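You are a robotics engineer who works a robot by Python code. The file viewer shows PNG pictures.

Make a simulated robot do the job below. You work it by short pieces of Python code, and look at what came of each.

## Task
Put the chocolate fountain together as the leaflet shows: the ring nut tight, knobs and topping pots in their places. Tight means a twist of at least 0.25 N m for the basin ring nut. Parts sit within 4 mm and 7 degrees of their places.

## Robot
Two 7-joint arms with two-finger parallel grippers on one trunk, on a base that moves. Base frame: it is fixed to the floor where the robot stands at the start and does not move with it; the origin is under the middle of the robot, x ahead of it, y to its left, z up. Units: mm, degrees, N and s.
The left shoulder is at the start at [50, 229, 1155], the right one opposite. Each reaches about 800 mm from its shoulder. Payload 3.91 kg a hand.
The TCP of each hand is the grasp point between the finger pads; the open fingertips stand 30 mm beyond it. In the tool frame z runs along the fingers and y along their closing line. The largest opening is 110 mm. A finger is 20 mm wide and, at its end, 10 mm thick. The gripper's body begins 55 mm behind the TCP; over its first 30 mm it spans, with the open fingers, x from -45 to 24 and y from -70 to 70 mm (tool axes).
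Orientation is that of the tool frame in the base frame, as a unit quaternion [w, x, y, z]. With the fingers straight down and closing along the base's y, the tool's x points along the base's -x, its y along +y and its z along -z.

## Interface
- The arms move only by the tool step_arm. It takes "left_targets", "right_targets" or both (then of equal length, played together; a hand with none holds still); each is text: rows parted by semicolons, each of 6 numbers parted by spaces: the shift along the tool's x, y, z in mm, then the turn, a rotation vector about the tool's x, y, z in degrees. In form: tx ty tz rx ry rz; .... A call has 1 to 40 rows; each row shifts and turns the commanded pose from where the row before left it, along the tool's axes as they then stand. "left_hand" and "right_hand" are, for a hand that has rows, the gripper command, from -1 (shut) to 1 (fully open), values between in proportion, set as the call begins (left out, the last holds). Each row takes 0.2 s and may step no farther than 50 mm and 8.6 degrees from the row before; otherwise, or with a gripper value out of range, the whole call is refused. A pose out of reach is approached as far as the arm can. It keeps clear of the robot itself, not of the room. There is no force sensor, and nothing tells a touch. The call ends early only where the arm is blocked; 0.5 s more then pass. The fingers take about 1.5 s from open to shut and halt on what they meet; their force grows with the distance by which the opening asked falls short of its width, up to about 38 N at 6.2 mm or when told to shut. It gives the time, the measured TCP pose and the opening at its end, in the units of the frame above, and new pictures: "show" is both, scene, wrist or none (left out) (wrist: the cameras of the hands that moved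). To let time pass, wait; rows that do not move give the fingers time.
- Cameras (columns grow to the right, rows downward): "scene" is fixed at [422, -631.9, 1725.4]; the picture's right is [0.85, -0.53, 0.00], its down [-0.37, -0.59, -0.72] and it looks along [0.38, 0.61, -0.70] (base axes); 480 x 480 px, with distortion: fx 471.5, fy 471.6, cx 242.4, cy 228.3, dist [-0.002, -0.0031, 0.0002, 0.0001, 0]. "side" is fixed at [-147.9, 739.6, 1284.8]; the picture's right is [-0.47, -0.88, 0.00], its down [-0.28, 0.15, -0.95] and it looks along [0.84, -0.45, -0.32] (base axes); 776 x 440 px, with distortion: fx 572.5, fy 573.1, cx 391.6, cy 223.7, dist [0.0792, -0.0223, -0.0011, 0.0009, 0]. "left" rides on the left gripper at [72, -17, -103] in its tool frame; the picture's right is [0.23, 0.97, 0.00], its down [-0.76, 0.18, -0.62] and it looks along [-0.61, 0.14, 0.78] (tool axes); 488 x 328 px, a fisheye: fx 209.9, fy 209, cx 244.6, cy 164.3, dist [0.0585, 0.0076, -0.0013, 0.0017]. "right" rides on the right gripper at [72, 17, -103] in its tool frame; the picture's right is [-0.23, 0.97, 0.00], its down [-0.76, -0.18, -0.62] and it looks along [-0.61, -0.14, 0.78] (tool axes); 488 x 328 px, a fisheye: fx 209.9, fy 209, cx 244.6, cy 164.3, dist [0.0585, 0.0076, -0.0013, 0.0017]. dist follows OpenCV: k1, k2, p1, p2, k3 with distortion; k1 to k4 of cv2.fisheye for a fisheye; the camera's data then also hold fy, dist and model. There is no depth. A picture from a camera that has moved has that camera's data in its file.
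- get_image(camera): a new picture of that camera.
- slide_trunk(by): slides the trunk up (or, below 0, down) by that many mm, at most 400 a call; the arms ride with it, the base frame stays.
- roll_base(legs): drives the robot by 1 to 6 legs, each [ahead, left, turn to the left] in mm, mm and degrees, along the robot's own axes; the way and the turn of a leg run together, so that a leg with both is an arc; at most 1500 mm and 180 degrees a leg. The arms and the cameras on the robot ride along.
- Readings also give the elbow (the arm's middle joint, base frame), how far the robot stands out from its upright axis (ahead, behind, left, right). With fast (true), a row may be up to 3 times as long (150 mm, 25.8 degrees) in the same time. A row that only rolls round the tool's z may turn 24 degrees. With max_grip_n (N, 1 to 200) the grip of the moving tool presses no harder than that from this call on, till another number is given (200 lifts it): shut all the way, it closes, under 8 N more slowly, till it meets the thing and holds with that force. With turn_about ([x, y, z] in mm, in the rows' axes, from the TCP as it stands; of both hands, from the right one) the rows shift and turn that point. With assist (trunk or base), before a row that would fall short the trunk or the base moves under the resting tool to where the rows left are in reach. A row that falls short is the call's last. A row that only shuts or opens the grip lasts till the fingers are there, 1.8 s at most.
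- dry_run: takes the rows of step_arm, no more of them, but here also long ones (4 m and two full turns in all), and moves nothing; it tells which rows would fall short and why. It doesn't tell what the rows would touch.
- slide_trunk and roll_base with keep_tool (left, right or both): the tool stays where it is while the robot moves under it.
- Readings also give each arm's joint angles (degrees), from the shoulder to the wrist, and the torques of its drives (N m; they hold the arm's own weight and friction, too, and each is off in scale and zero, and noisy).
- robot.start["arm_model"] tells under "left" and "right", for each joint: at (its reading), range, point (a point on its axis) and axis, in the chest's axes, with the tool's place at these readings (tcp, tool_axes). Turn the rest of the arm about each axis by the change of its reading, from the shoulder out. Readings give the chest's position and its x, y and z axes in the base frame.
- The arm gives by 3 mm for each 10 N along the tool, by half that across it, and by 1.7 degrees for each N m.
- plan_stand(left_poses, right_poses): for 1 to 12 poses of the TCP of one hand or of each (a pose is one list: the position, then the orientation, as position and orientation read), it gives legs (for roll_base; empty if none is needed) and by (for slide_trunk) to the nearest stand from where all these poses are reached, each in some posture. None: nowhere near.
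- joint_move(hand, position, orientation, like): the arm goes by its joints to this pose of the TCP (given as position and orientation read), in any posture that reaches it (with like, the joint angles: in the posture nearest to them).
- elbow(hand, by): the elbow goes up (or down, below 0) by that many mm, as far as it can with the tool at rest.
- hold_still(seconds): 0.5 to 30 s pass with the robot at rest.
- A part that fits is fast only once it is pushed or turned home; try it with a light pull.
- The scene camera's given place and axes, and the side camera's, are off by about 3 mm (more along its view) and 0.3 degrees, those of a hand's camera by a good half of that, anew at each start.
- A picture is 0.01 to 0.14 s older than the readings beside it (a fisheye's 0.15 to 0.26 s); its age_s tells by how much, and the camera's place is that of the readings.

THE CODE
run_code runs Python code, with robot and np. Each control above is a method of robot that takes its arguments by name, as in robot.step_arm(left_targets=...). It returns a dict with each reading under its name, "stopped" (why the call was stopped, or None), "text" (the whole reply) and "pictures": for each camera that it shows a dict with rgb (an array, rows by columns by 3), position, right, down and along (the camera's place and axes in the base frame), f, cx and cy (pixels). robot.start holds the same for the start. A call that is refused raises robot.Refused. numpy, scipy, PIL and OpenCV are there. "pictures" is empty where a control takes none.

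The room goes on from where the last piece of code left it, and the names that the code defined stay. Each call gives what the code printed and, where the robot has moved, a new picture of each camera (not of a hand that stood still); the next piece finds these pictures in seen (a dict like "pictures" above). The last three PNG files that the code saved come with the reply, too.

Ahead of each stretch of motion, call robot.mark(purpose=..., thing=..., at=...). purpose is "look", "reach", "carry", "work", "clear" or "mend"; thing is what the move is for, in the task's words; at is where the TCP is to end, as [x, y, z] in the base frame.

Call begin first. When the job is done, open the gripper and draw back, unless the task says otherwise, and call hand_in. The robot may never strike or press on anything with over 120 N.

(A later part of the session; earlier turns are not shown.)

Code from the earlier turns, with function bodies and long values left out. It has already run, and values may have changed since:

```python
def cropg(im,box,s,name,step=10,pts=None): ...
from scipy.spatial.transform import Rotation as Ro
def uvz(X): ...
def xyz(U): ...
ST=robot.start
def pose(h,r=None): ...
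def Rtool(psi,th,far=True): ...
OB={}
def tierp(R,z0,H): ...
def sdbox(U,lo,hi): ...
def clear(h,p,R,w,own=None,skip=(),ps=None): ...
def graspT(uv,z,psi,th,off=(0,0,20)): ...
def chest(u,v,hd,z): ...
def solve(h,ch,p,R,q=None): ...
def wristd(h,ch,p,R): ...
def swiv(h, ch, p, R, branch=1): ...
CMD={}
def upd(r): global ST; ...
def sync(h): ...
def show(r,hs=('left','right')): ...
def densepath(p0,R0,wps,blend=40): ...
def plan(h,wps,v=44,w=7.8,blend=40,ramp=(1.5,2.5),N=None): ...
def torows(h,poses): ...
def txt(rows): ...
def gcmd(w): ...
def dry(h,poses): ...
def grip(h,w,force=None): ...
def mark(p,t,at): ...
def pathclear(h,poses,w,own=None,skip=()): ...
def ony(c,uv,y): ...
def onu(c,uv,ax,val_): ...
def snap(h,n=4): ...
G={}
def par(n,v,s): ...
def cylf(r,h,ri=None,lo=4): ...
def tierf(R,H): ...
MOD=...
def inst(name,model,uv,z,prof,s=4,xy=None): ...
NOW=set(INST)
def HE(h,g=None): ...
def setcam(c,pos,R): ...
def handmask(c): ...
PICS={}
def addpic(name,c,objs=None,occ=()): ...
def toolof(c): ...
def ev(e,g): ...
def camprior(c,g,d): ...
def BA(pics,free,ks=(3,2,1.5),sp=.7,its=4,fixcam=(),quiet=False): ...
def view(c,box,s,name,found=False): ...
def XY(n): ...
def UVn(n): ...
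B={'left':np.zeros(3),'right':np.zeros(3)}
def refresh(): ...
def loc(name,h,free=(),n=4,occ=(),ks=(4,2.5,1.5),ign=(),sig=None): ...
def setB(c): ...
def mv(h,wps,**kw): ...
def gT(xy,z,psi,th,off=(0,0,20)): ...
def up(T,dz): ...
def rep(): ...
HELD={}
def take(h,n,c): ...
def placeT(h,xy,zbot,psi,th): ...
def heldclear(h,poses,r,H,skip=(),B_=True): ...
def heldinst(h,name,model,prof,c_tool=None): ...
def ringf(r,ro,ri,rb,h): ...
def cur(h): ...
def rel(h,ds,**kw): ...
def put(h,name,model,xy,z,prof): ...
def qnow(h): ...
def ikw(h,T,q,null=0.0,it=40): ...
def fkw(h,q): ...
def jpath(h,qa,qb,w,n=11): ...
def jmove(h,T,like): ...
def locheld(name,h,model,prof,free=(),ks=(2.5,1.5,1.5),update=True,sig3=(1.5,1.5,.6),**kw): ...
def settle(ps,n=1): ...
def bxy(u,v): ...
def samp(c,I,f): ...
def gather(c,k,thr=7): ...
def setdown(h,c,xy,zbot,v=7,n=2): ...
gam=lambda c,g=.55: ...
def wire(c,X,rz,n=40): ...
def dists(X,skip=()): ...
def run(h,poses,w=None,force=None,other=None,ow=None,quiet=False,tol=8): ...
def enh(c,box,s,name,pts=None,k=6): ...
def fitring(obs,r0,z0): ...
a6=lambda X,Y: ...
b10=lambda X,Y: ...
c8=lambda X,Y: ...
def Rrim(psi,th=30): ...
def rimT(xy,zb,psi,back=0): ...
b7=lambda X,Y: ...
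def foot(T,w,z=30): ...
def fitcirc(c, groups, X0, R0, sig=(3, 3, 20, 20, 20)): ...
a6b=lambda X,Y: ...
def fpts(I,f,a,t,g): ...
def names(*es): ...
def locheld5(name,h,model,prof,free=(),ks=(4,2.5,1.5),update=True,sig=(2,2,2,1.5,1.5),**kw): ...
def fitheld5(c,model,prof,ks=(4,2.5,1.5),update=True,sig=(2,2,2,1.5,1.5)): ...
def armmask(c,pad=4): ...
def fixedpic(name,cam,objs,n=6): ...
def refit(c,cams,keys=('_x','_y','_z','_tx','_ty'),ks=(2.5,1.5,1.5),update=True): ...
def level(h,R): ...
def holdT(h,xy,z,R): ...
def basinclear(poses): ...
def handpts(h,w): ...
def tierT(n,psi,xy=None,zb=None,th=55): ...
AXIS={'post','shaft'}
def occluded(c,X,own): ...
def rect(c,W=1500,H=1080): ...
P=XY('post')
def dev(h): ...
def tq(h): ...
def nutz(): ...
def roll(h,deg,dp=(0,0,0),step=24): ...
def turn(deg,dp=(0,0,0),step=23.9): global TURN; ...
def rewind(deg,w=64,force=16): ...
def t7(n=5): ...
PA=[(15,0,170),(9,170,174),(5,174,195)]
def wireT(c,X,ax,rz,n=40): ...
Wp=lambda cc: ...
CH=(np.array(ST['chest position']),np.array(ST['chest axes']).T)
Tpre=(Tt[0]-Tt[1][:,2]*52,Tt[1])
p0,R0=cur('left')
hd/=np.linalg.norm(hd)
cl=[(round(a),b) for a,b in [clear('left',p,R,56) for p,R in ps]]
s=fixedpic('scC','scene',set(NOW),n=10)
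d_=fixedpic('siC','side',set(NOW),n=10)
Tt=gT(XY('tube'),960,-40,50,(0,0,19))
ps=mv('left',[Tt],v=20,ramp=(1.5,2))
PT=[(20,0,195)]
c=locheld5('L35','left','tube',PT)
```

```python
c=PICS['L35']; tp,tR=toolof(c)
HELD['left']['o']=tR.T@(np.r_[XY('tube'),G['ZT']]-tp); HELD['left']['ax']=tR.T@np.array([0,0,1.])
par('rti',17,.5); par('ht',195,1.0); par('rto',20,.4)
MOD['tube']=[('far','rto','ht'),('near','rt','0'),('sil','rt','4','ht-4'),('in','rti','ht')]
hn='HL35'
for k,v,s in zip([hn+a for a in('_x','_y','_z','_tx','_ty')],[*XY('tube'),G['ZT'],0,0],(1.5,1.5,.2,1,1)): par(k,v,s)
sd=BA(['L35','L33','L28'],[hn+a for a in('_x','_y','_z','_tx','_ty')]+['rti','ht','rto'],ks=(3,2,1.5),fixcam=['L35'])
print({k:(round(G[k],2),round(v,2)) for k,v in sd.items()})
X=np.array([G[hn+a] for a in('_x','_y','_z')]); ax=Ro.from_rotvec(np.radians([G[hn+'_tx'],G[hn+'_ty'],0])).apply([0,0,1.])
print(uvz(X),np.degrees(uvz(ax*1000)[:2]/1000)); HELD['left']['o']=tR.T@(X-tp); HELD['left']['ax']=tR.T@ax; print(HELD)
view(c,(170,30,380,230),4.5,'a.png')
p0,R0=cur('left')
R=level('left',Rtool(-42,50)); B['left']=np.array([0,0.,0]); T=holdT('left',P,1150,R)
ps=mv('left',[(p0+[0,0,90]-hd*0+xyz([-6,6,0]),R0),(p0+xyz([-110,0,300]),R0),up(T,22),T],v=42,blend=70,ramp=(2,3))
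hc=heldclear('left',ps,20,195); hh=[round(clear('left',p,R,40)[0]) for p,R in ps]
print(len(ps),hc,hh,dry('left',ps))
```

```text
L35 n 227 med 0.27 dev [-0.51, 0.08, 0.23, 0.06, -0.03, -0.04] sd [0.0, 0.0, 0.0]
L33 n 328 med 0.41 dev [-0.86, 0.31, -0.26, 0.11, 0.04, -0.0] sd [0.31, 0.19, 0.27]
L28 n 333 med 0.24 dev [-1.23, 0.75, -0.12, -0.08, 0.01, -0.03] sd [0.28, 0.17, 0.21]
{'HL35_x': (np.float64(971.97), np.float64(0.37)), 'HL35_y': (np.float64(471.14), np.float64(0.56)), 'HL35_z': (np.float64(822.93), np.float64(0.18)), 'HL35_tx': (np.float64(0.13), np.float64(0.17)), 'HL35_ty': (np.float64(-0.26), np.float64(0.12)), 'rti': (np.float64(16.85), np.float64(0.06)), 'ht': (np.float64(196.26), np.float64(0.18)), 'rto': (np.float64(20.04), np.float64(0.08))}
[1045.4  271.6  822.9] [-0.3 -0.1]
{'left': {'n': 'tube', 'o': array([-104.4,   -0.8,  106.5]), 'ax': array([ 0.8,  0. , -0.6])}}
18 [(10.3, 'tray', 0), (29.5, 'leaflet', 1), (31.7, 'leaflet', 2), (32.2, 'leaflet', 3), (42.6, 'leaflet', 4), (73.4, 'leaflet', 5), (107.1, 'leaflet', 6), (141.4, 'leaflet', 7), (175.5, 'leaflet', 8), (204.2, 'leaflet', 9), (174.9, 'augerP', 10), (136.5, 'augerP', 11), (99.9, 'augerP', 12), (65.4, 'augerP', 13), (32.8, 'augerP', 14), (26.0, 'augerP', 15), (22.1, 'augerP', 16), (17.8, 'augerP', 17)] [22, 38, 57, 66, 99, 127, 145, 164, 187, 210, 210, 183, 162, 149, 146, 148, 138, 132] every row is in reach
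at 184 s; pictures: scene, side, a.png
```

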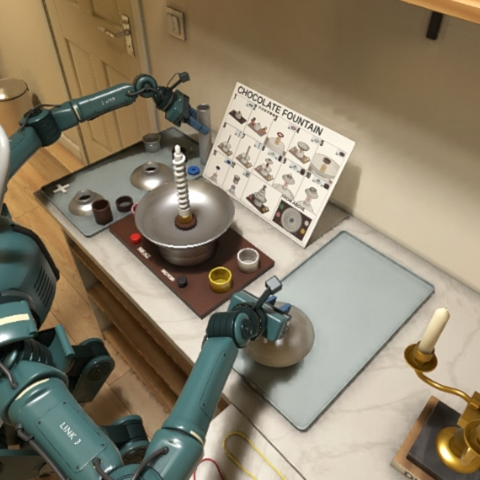

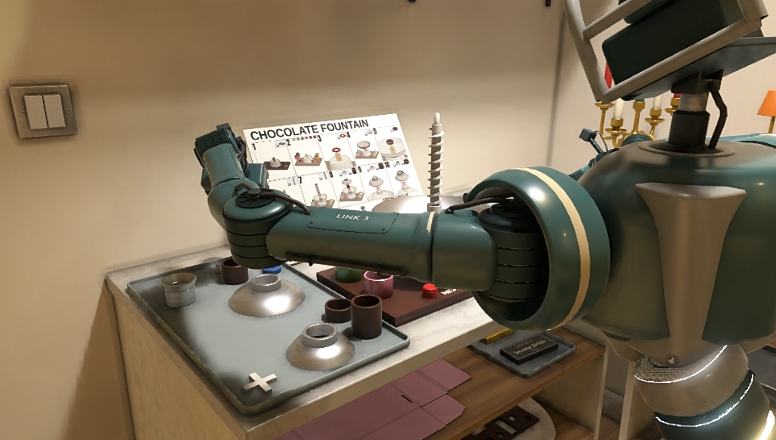

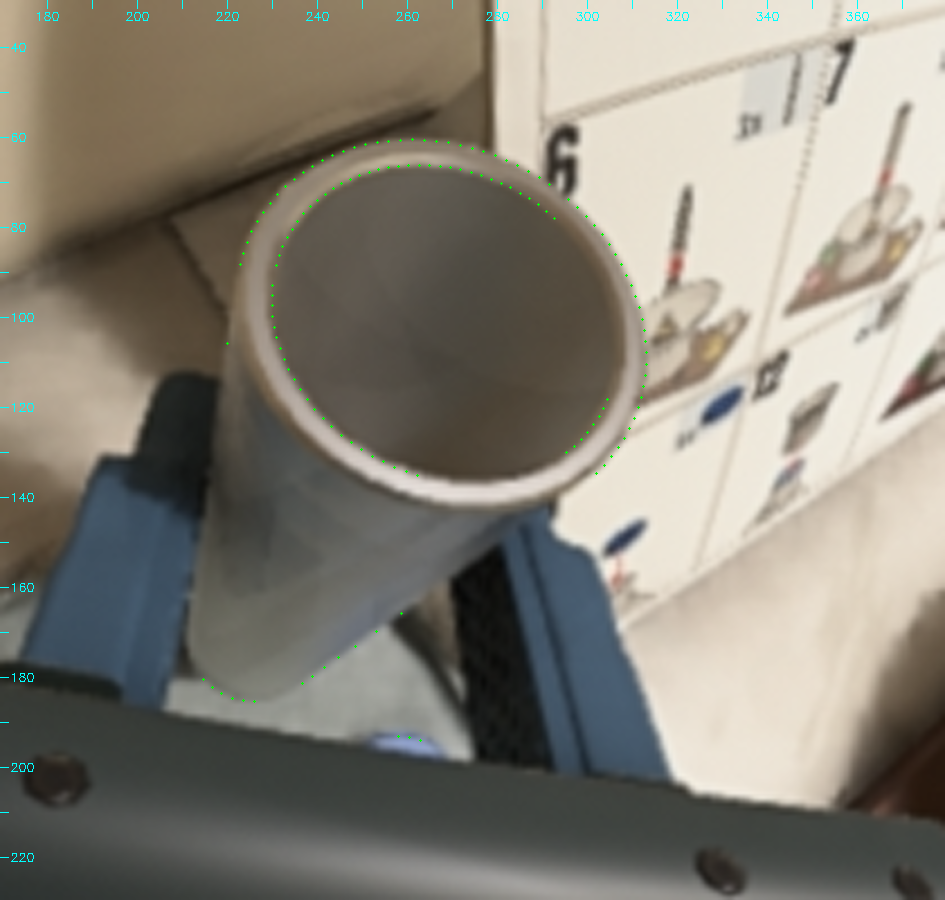

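```python
mark('carry','steel tube',holdT('left',P,921,R)[0])
run('left',settle(ps,2))
c=locheld5('L36','left','tube',PT,sig=(1.5,1.5,1,.5,.5))
ex=refit(c,['scene','side'],update=False)
view(c,(100,0,400,230),3.3,'a.png')
X=c['heldX'];ax=c['heldax']
def chk(ex,X,ax,rz,box0,box1,s0=7,s1=6,ref=()):
    cropg(ex[0]['rgb'],box0,s0,'b.png',pts=wireT(ex[0],X,ax,rz,n=30)+wire(ex[0],[*P,0],ref,n=24))
    cropg(ex[1]['rgb'],box1,s1,'c.png',pts=wireT(ex[1],X,ax,rz,n=30)+wire(ex[1],[*P,0],ref,n=24))
chk(ex,X,ax,[(20,0),(20,196)],(140,40,215,170),(405,0,475,150),ref=[(5,1140)])
```

```text
t 188.0 stopped None
  left uvz [ 759.8   26.7 1297.8] w 38.9 meas-cmd [ 1.5  0.2 -0.7] [0.08, 0.04, 0.31] q [130, 28, -74, 83, -83, 84, 34] elb [ 608.  359. 1237.]
L36 n 34 med 0.20 dev [-0.62, 0.05, -0.18, 0.0, 0.11, 0.04] sd [0.69, 0.7, 0.64]
  true-cmd [1.47, -0.03, -1.48] [0.1, 0.16, 0.38] B [0.0, 0.0, 0.0]
  held at uvz [769.9, 17.55, 1148.02] lean uv deg [0.21, -0.11] in tool [-104.58, -0.83, 106.99] was [-104.43, -0.77, 106.47] sd [0.4, 0.72, 0.2, 0.2, 0.12]
  refit uvz [769.74, 17.3, 1147.92] lean [0.28, -0.05] in tool [-104.63, -0.54, 107.1] sd [0.31, 0.41, 0.16, 0.12, 0.1]
at 188 s; pictures: scene, left, side, a.png, b.png, c.png
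```

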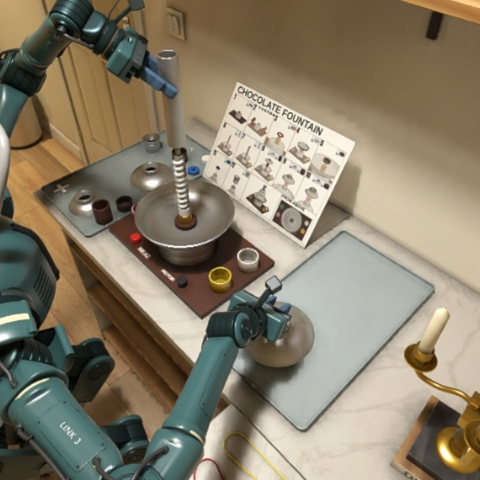

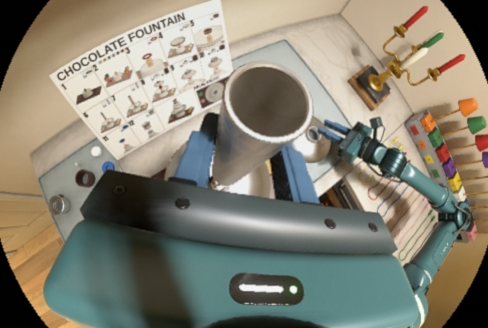

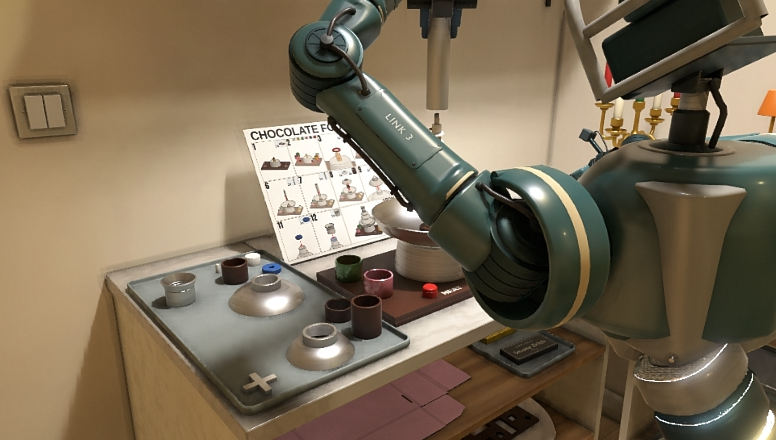

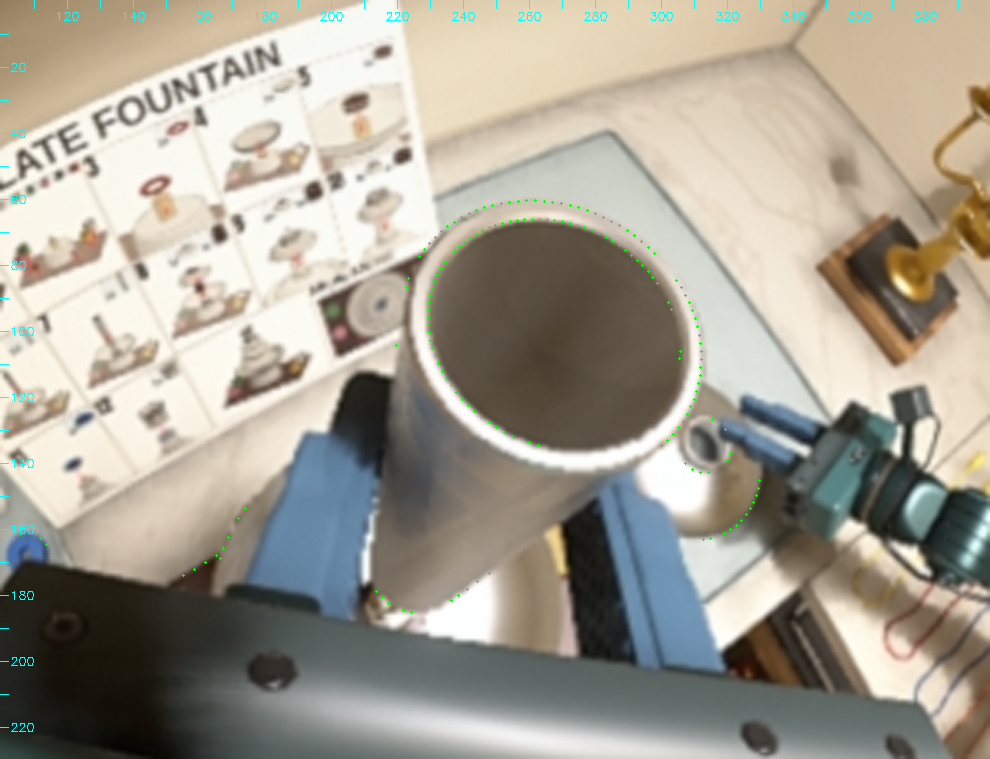

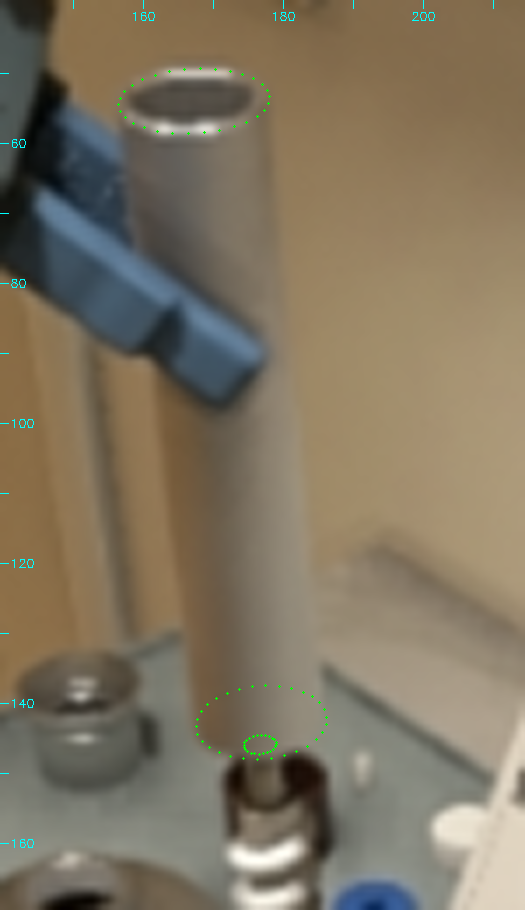

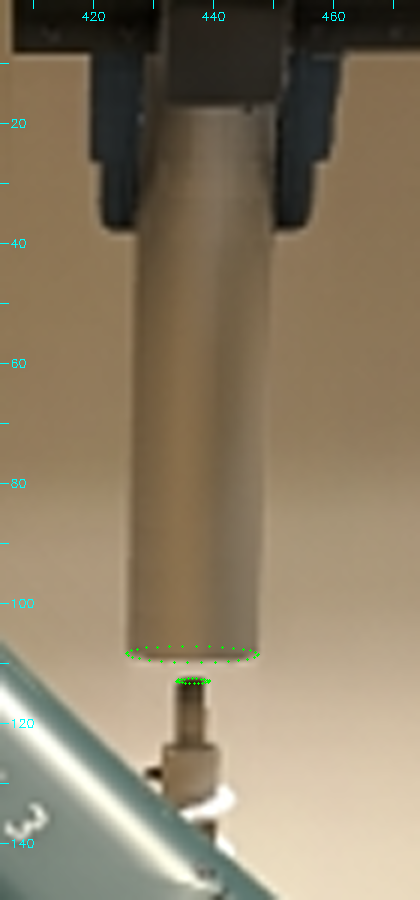

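```python
OB['stub']=(XY('tube'),[(17,823,842)])
HELD['left']['o']=c['heldo']; 
d=xyz([-0.5,0.1,0])
ps=rel('left',[d+[0,0,-20],d+[0,0,-48]],v=9,blend=5,ramp=(1.2,.6))
r=run('left',ps,tol=20); d1=dev('left'); print(d1,tq('left'))
assert d1[0][2]<2
ps=rel('left',[[0,0,-70]],v=18,ramp=(.8,.8))
r=run('left',ps,tol=20); d1=dev('left'); print(d1,tq('left'))
assert d1[0][2]<2
ps=rel('left',[[0,0,-78]],v=18,ramp=(.8,2))
r=run('left',settle(ps,1),tol=20); d1=dev('left'); print(d1,tq('left'))
c=locheld5('L37','left','tube',PT,sig=(1.5,1.5,1,.5,.5),ign=['augerP'])
ex=refit(c,['scene','side'],update=False)
X=c['heldX'];ax=c['heldax']
cr=loc('R33','right',n=8,ign=['augerP'])
cropg(gam(cr,.6),(0,95,50,165),14,'a.png',pts=wireT(cr,X,ax,[(20,0)],n=30)+Wp(cr))
s=ex[0]
cropg(gam(s,.6),(168,192,202,234),20,'b.png',pts=wireT(s,X,ax,[(20,0)],n=30)+Wp(s))
view(c,(100,0,400,230),3.3,'c.png')
```

```text
t 189.9 stopped None
  left uvz [ 757.7   24.8 1249.1] w 38.9 meas-cmd [ 0.5 -2.1 -1.4] [0.08, 0.04, 0.31] q [126, 32, -76, 94, -86, 80, 39] elb [ 617.  379. 1219.]
(array([ 0. , -2.1, -1.4]), array([ 0.3, -0.1, -0.2])) [10.7 -0.   5.3 -3.5 -0.5 -0.7 -0.1]
t 191.3 stopped None
  left uvz [ 758.2   25.6 1179.3] w 38.9 meas-cmd [ 0.8 -1.2 -1.2] [0.08, 0.04, 0.31] q [121, 38, -79, 106, -91, 74, 46] elb [ 625.  401. 1188.]
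(array([ 0.5, -1.3, -1.2]), array([ 0.3, -0.1, -0.2])) [10.9 -0.1  5.7 -3.3 -0.6 -0.7 -0.1]
t 192.9 stopped None
  left uvz [ 758.7   25.3 1100. ] w 38.9 meas-cmd [ 1.3 -1.4 -2.5] [0.08, 0.04, 0.31] q [114, 41, -83, 116, -101, 69, 52] elb [ 633.  416. 1156.]
(array([ 1. , -1.6, -2.5]), array([ 0.3, -0.1, -0.2])) [11.8 -0.3  6.2 -2.9 -0.7 -0.5 -0.1]
L37 n 169 med 0.18 dev [-1.13, -0.07, 0.37, 0.05, 0.11, 0.01] sd [0.51, 0.51, 0.33]
  true-cmd [-0.11, -0.82, -2.09] [0.15, 0.22, 0.34] B [0.0, 0.0, 0.0]
  held at uvz [767.55, 17.3, 951.46] lean uv deg [0.22, -0.19] in tool [-104.52, -0.82, 106.96] was [-104.63, -0.54, 107.1] sd [0.44, 0.53, 0.2, 0.15, 0.14]
  refit uvz [767.16, 17.37, 951.43] lean [0.34, -0.22] in tool [-104.76, -0.61, 106.72] sd [0.39, 0.46, 0.19, 0.14, 0.13]
R33 n 335 med 0.20 dev [-1.0, -0.29, -1.06, -0.06, 0.04, 0.09] sd [0.28, 0.27, 0.3]
  true-cmd [0.49, -0.57, -1.33] [-0.05, 0.05, -0.08] B [0.0, 0.6, -0.6]
at 193 s; pictures: scene, left, side, a.png, b.png, c.png
```

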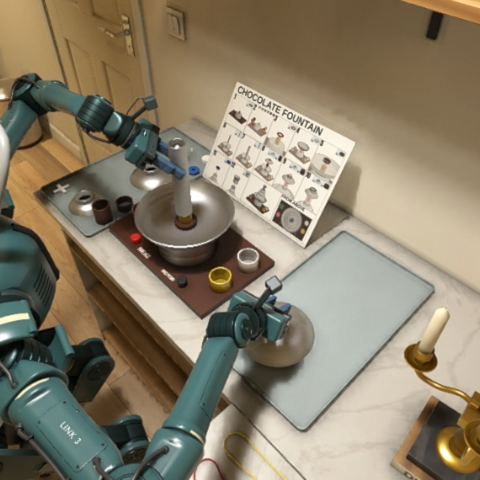

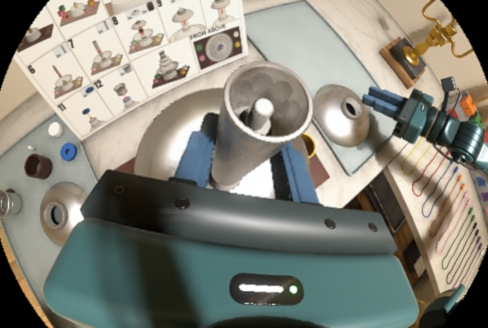

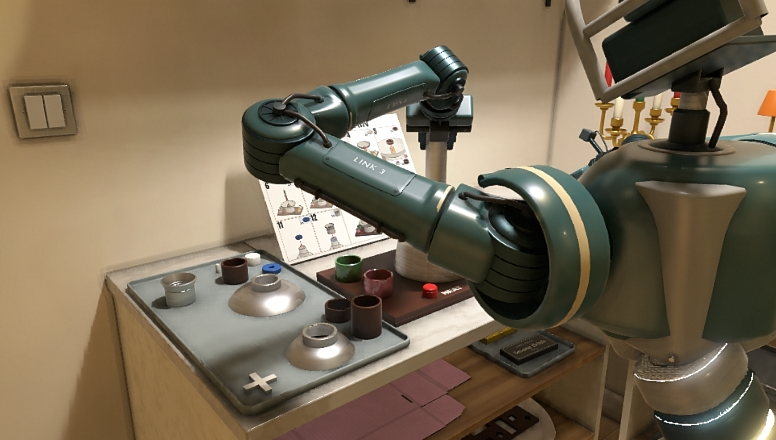

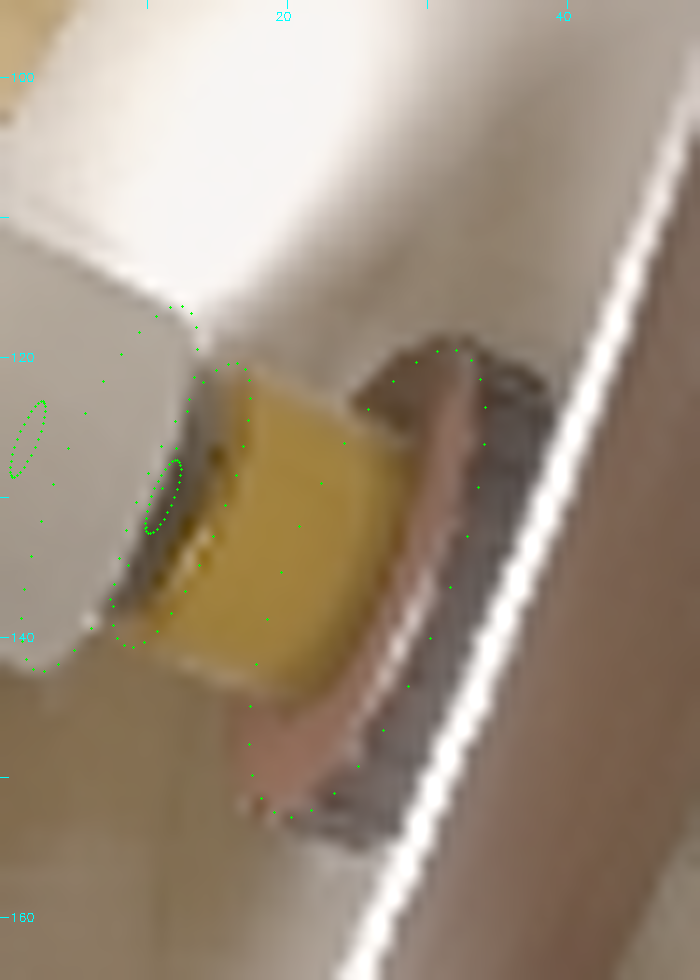

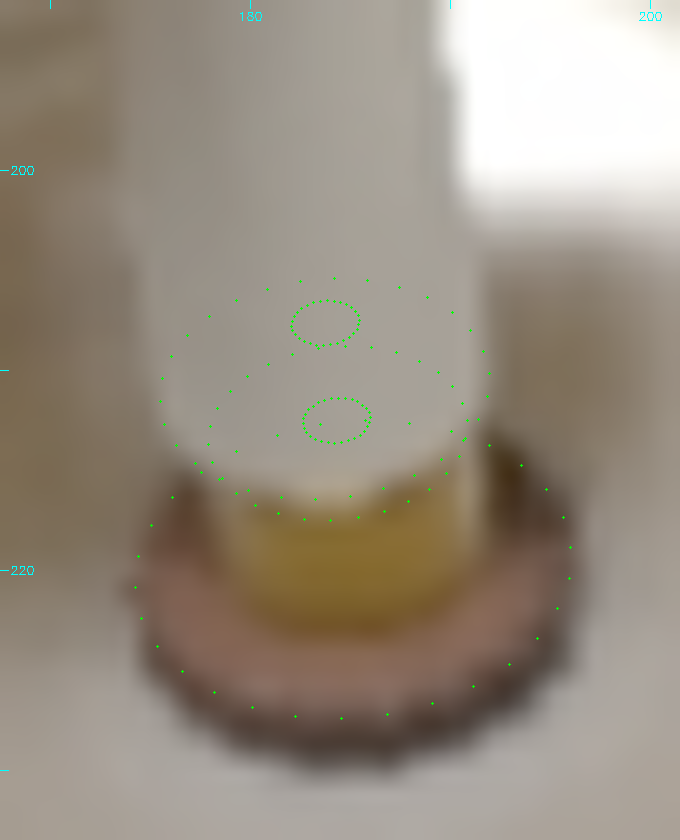

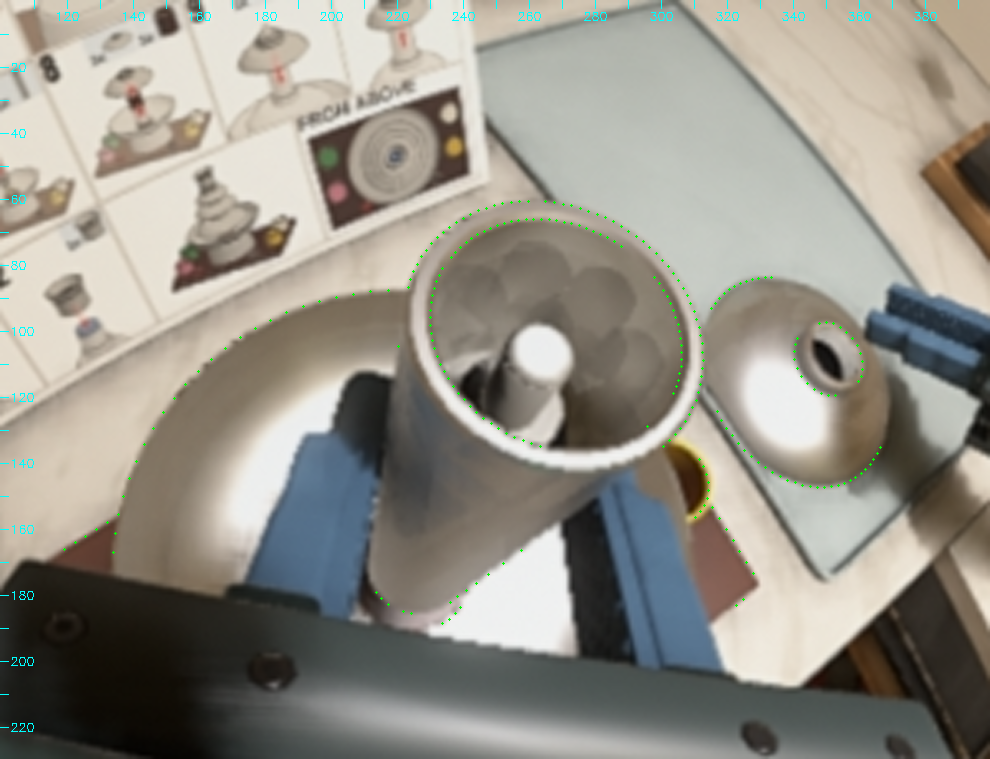

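```python
d=xyz([1.3,0.25,0])
ps=rel('left',[d+[0,0,-3],d+[0,0,-13]],v=4.5,blend=2,ramp=(1.2,.8))
d0=dev('left')[0]
r=run('left',ps,tol=20); d1=dev('left')[0]; print(d0,d1,tq('left'))
if d1[2]<0.8:
    ps=rel('left',[[0,0,-19.5]],v=6,ramp=(.8,1.5))
    r=run('left',settle(ps,1),tol=20); print(dev('left'),tq('left'))
c=locheld5('L38','left','tube',PT,sig=(1.5,1.5,1,.5,.5),ign=['augerP'])
ex=refit(c,['scene','side'],update=False)
X=c['heldX'];ax=c['heldax']
cr=loc('R34','right',n=8,ign=['augerP','post','shaft'])
cropg(gam(cr,.6),(0,95,50,165),14,'a.png',pts=wireT(cr,X,ax,[(20,0)],n=30)+Wp(cr))
s=ex[0]
cropg(gam(s,.6),(168,192,202,234),20,'b.png',pts=wireT(s,X,ax,[(20,0)],n=30)+Wp(s))
```

```text
t 194.1 stopped None
  left uvz [ 760.    26.8 1088.4] w 38.9 meas-cmd [ 1.  -0.2 -1.1] [0.08, 0.04, 0.31] q [113, 42, -85, 117, -103, 67, 53] elb [ 633.  418. 1154.]
[ 1.  -1.6 -2.5] [ 1.  -0.4 -1.1] [11.2 -0.8  6.1 -2.6 -0.9 -0.5  0. ]
t 195.4 stopped None
  left uvz [ 758.9   26.7 1074.9] w 38.9 meas-cmd [ 0.  -0.5  4.9] [0.14, -0.13, 0.34] q [112, 42, -86, 119, -105, 66, 54] elb [ 636.  418. 1143.]
(array([-0.1, -0.5,  4.9]), array([ 0.4,  0. , -0.1])) [ 5.6 -0.1  1.6 -0.6  0.5  0.6  0. ]
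L38 n 192 med 0.21 dev [-0.83, -0.22, -0.48, -0.02, 0.12, -0.04] sd [0.49, 0.49, 0.29]
  true-cmd [-0.69, -0.81, 5.1] [0.15, -0.06, 0.3] B [0.0, 0.0, 0.0]
  held at uvz [768.9, 17.31, 926.11] lean uv deg [-0.03, -0.06] in tool [-104.54, -0.57, 107.09] was [-104.52, -0.82, 106.96] sd [0.39, 0.5, 0.21, 0.14, 0.12]
  refit uvz [768.88, 17.55, 926.24] lean [-0.04, -0.12] in tool [-104.57, -0.73, 106.87] sd [0.33, 0.47, 0.19, 0.14, 0.11]
R34 n 314 med 0.19 dev [-0.74, -0.25, -1.01, -0.06, 0.05, 0.09] sd [0.28, 0.28, 0.3]
  true-cmd [0.19, -0.84, -1.21] [-0.03, -0.01, -0.08] B [0.0, 0.6, -0.6]
at 195 s; pictures: scene, left, side, a.png, b.png
```

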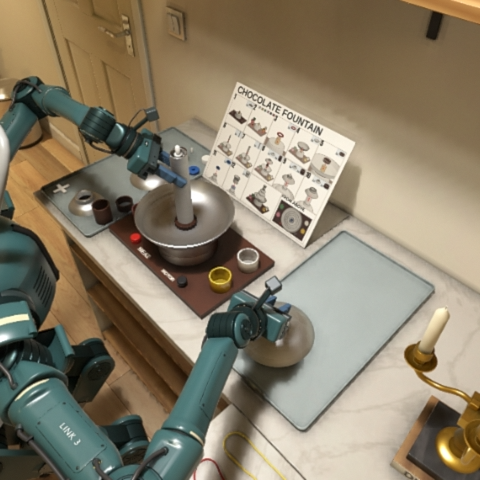

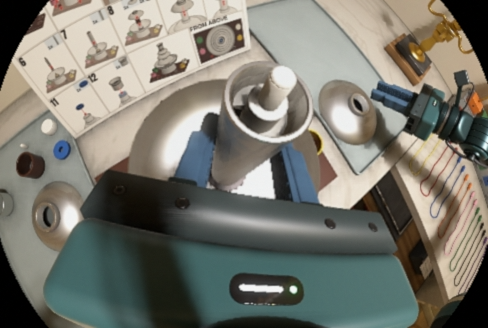

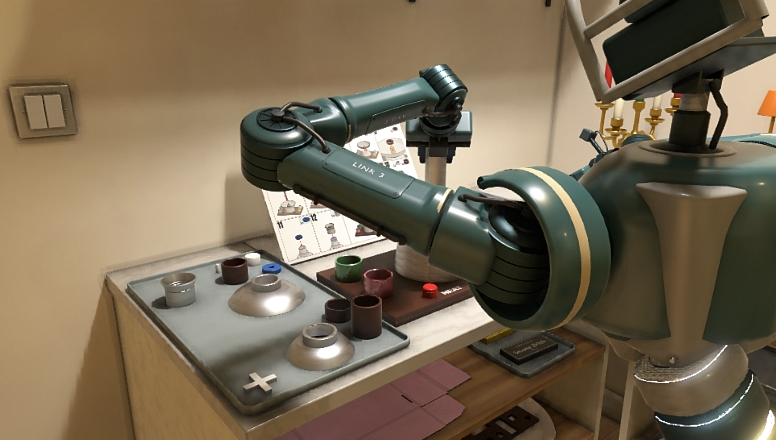

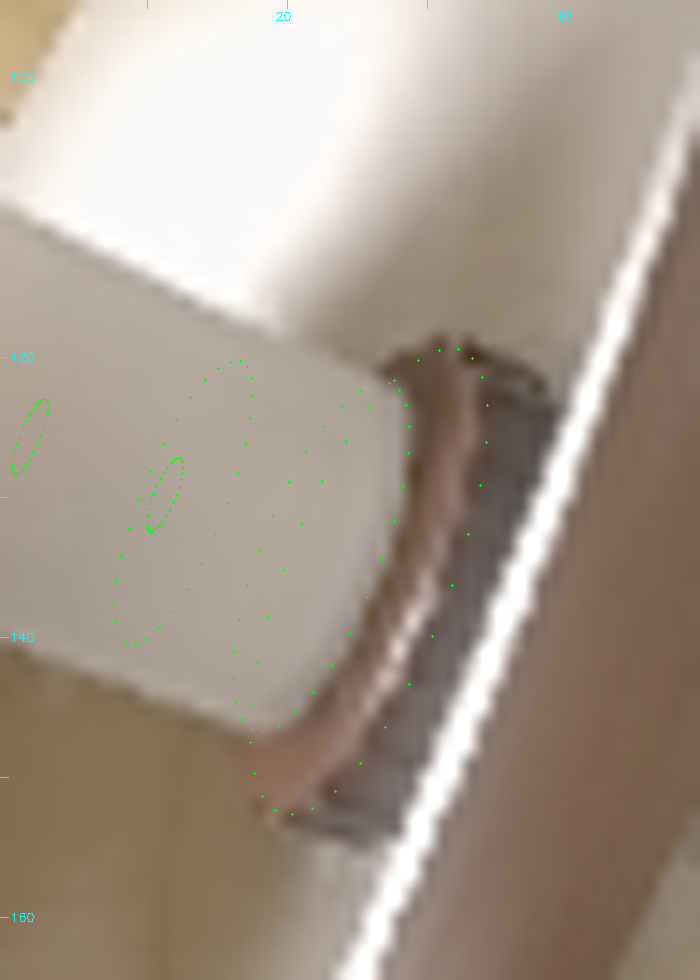

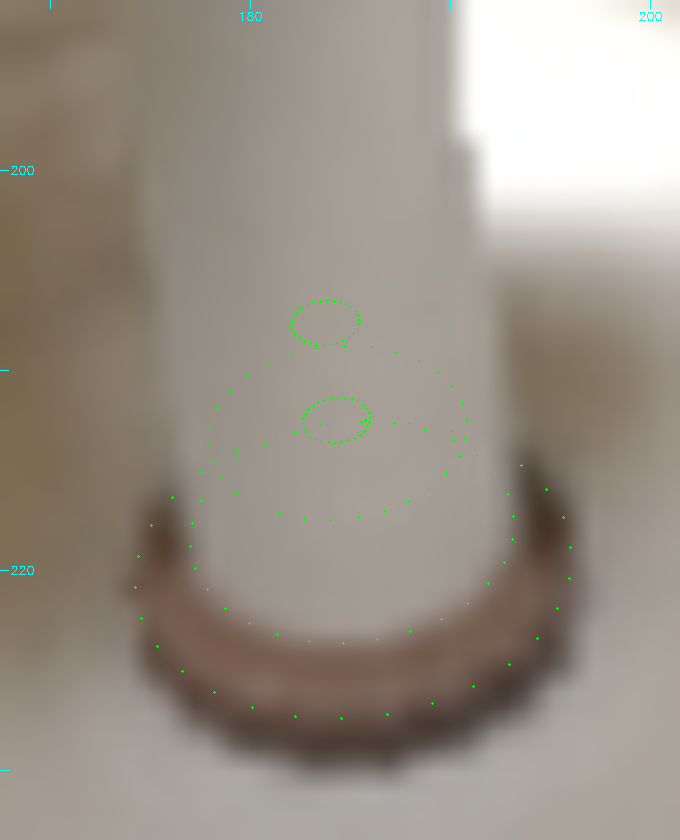

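```python
d_=fixedpic('siD','side',set(NOW),n=12)
S=XY('tube')
cropg(d_['rgb'],(205,240,290,290),11,'a.png',pts=wire(d_,[*S,G['ZT']],[(16,0),(16,19)],n=24)+wire(d_,[*XY('auger'),G['ZT']],[(4,0),(4,19)],n=10))
c=PICS['L38']
cropg(c['rgb'],(215,50,320,200),7,'b.png',pts=wire(c,[*P,945.5],[(G['rac'],G['hac']),(G['rat'],194)],n=40))
c35=PICS['L35']; cropg(gam(c35,1.3),(335,35,435,125),10,'c.png')
```

```text
at 195 s; pictures: a.png, b.png, c.png
```

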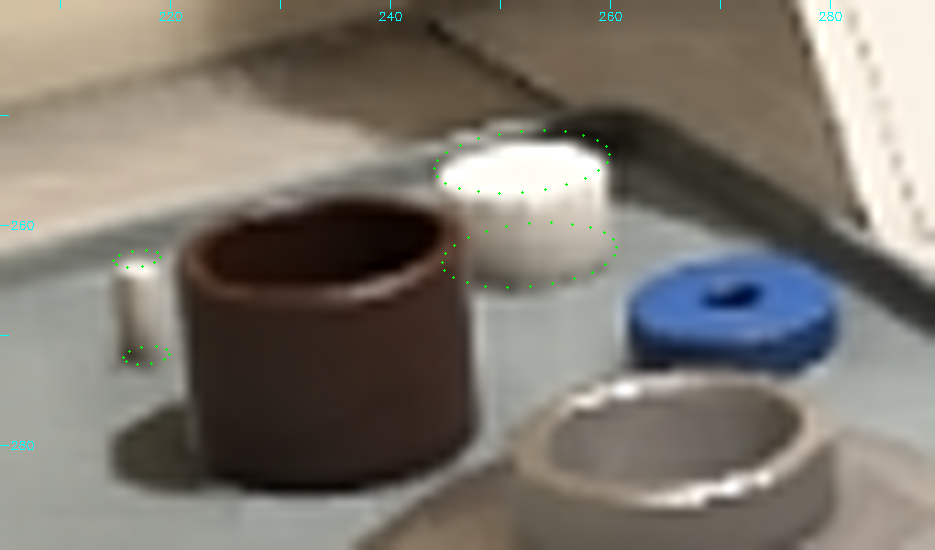

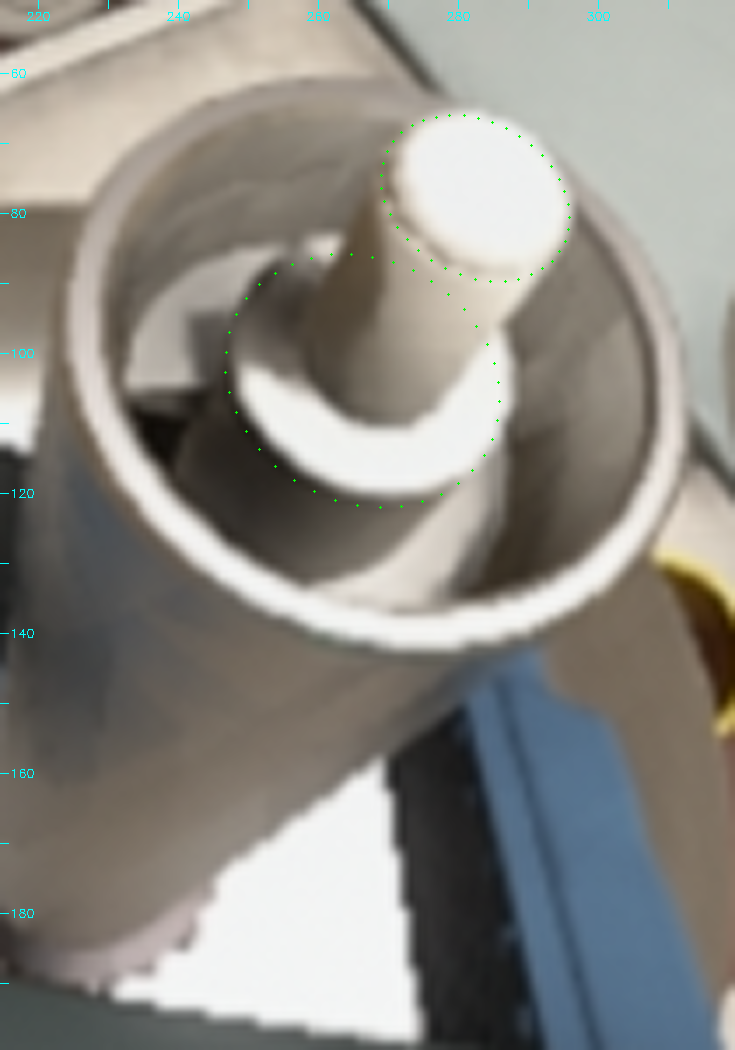

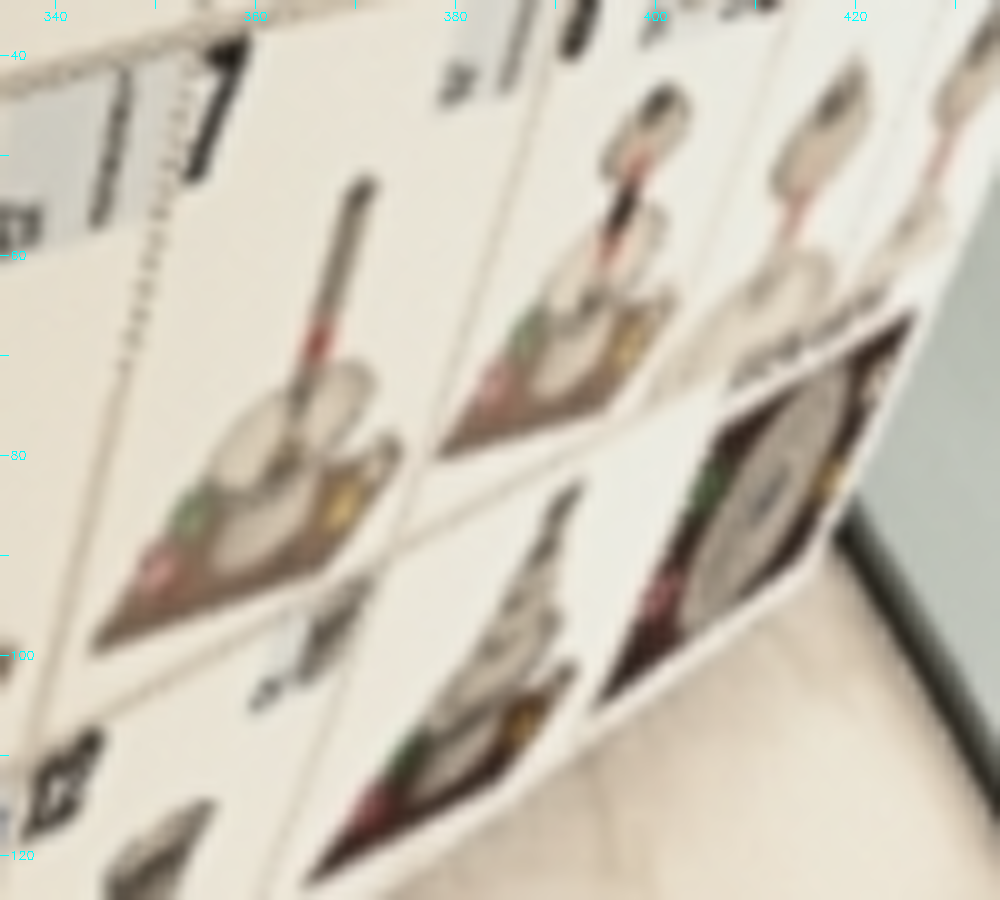

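```python
mark('work','steel tube',holdT('left',P,921,R)[0])
z_before=pose('left')[0][2]
ps=rel('left',[[0,0,-8]],v=3,ramp=(.8,.8))
r=run('left',settle(ps,1),tol=25); print(dev('left'),tq('left'),pose('left')[0][2]-z_before)
Bk=B['left'].copy(); B['left']=pose('left')[0]-CMD['left'][0]
c=locheld5('L39','left','tube',PT,sig=(1.5,1.5,1.5,.5,.5),ign=['augerP'])
B['left']=Bk
X=c['heldX'];ax=c['heldax']
cr=loc('R35','right',n=8,ign=['augerP','post','shaft'])
cropg(gam(cr,.6),(0,95,50,165),14,'a.png',pts=wireT(cr,X,ax,[(20,0)],n=30)+Wp(cr))
cropg(c['rgb'],(215,50,320,200),6,'b.png',pts=wire(c,[*P,945.5],[(G['rac'],G['hac']),(G['rat'],194)],n=40))
```

```text
t 196.5 stopped None
  left uvz [ 758.9   26.8 1074.6] w 38.9 meas-cmd [-0.1 -0.4 12.6] [-0.3, -1.14, 0.43] q [111, 42, -86, 119, -107, 66, 55] elb [ 636.  420. 1142.]
(array([-0.1, -0.4, 12.6]), array([ 0.5,  1.1, -0. ])) [-0.1 -1.1 -3.5  1.6  2.3  1.7 -0.1] -0.3000000000001819
L39 n 178 med 0.21 dev [-1.11, 0.26, -0.48, -0.01, 0.16, 0.1] sd [0.49, 0.5, 0.3]
  true-cmd [-1.46, -0.87, 12.69] [-0.27, -1.01, 0.54] B [-0.07, -0.4, 12.6]
  held at uvz [768.98, 16.72, 926.02] lean uv deg [-0.28, 0.13] in tool [-105.54, -0.28, 105.81] was [-104.54, -0.57, 107.09] sd [0.4, 0.59, 0.21, 0.17, 0.12]
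R35 n 315 med 0.18 dev [0.09, -0.87, -0.89, -0.08, 0.04, 0.1] sd [0.28, 0.27, 0.3]
  true-cmd [-0.33, -0.8, -0.96] [-0.07, -0.09, -0.07] B [0.0, 0.6, -0.6]
at 197 s; pictures: scene, side, a.png, b.png
```

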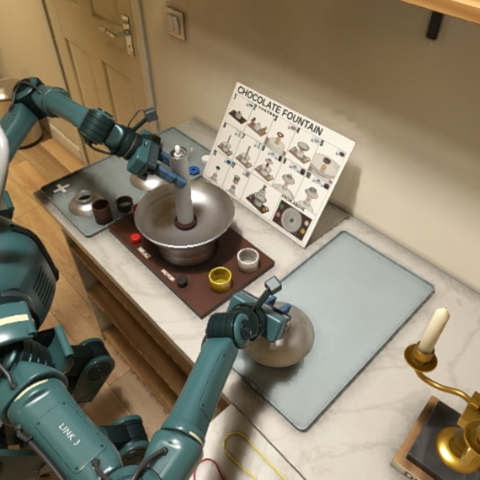

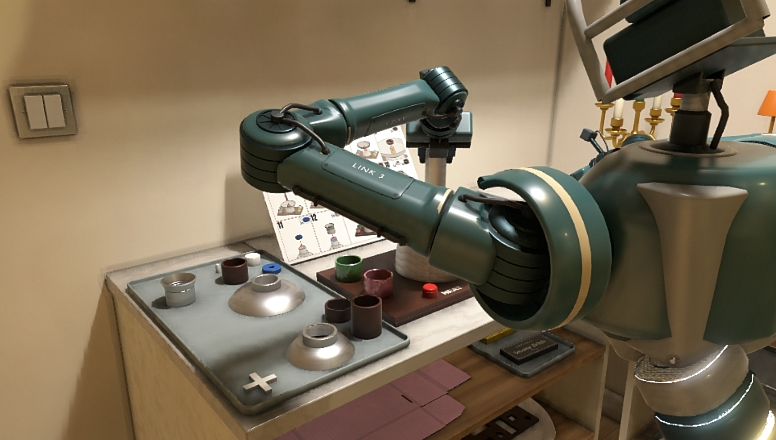

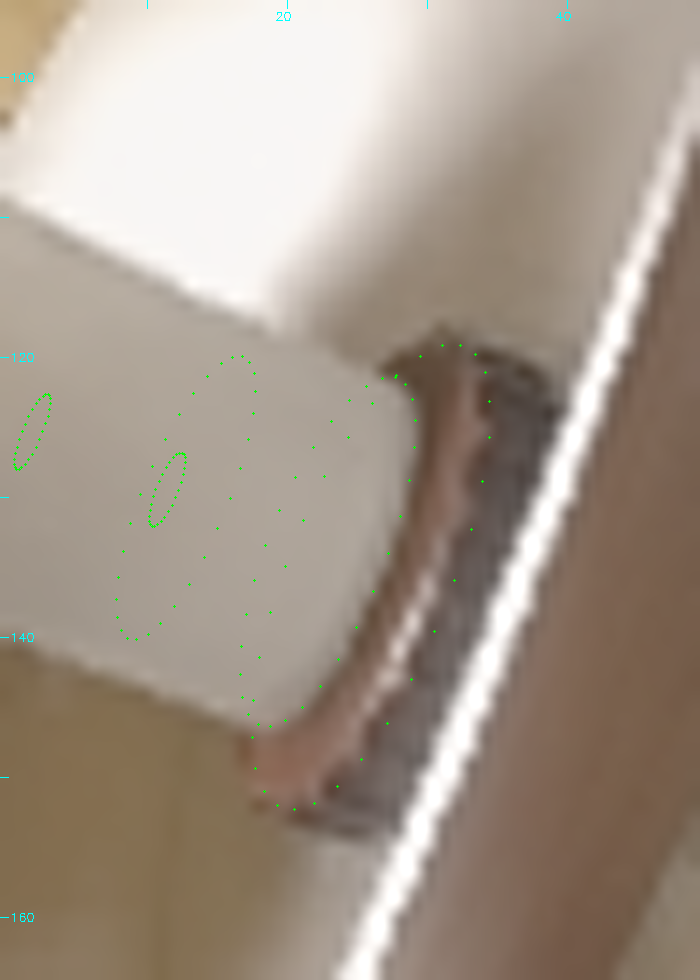

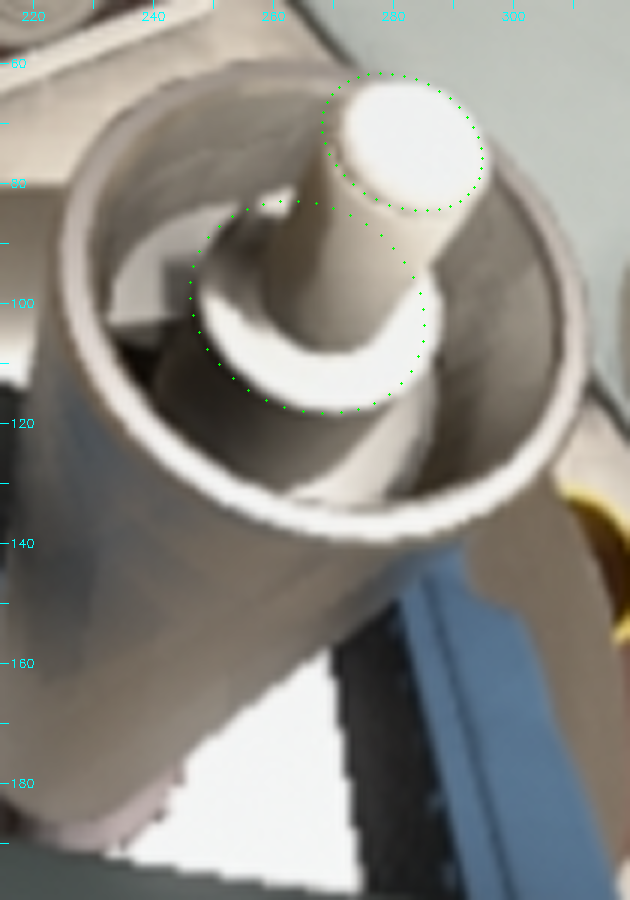

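```python
z_before=pose('left')[0][2]
ps=rel('left',[[0,0,12.6+1.5+3.5]],v=6,ramp=(.8,1.2))
r=run('left',settle(ps,1),tol=25); print(dev('left'),tq('left'),pose('left')[0][2]-z_before)
Bk=B['left'].copy(); B['left']=pose('left')[0]-CMD['left'][0]
c=locheld5('L40','left','tube',PT,sig=(1.5,1.5,1.5,.5,.5),ign=['augerP'])
B['left']=Bk
X=c['heldX'];ax=c['heldax']
cr=loc('R36','right',n=8,ign=['augerP','post','shaft'])
cropg(gam(cr,.6),(0,95,50,165),14,'a.png',pts=wireT(cr,X,ax,[(20,0)],n=30)+Wp(cr))
cropg(c['rgb'],(215,50,320,200),6,'b.png',pts=wire(c,[*P,945.5],[(G['rac'],G['hac']),(G['rat'],194)],n=40))
```

```text
t 197.6 stopped None
  left uvz [ 759.1   26.8 1074.8] w 38.9 meas-cmd [ 0.1 -0.4 -4.8] [0.18, -0.36, 0.41] q [112, 42, -85, 119, -105, 66, 54] elb [ 636.  420. 1143.]
(array([ 0.1, -0.4, -4.8]), array([ 0.5,  0.2, -0. ])) [14.3  0.5  8.5 -5.3 -1.6 -0.7  0.1] 0.20000000000004547
L40 n 177 med 0.19 dev [-0.57, -0.1, -0.33, -0.02, 0.08, -0.03] sd [0.49, 0.49, 0.3]
  true-cmd [-0.42, -1.12, -4.57] [0.16, -0.27, 0.35] B [0.13, -0.4, -4.8]
  held at uvz [768.84, 17.06, 925.96] lean uv deg [0.16, -0.14] in tool [-105.1, -0.18, 106.61] was [-105.54, -0.28, 105.81] sd [0.38, 0.47, 0.21, 0.14, 0.12]
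R36 n 327 med 0.20 dev [-0.28, -1.44, -1.24, -0.09, 0.03, 0.1] sd [0.28, 0.27, 0.3]
  true-cmd [0.37, -0.53, -1.25] [-0.08, 0.02, -0.09] B [0.0, 0.6, -0.6]
at 198 s; pictures: scene, side, a.png, b.png
```

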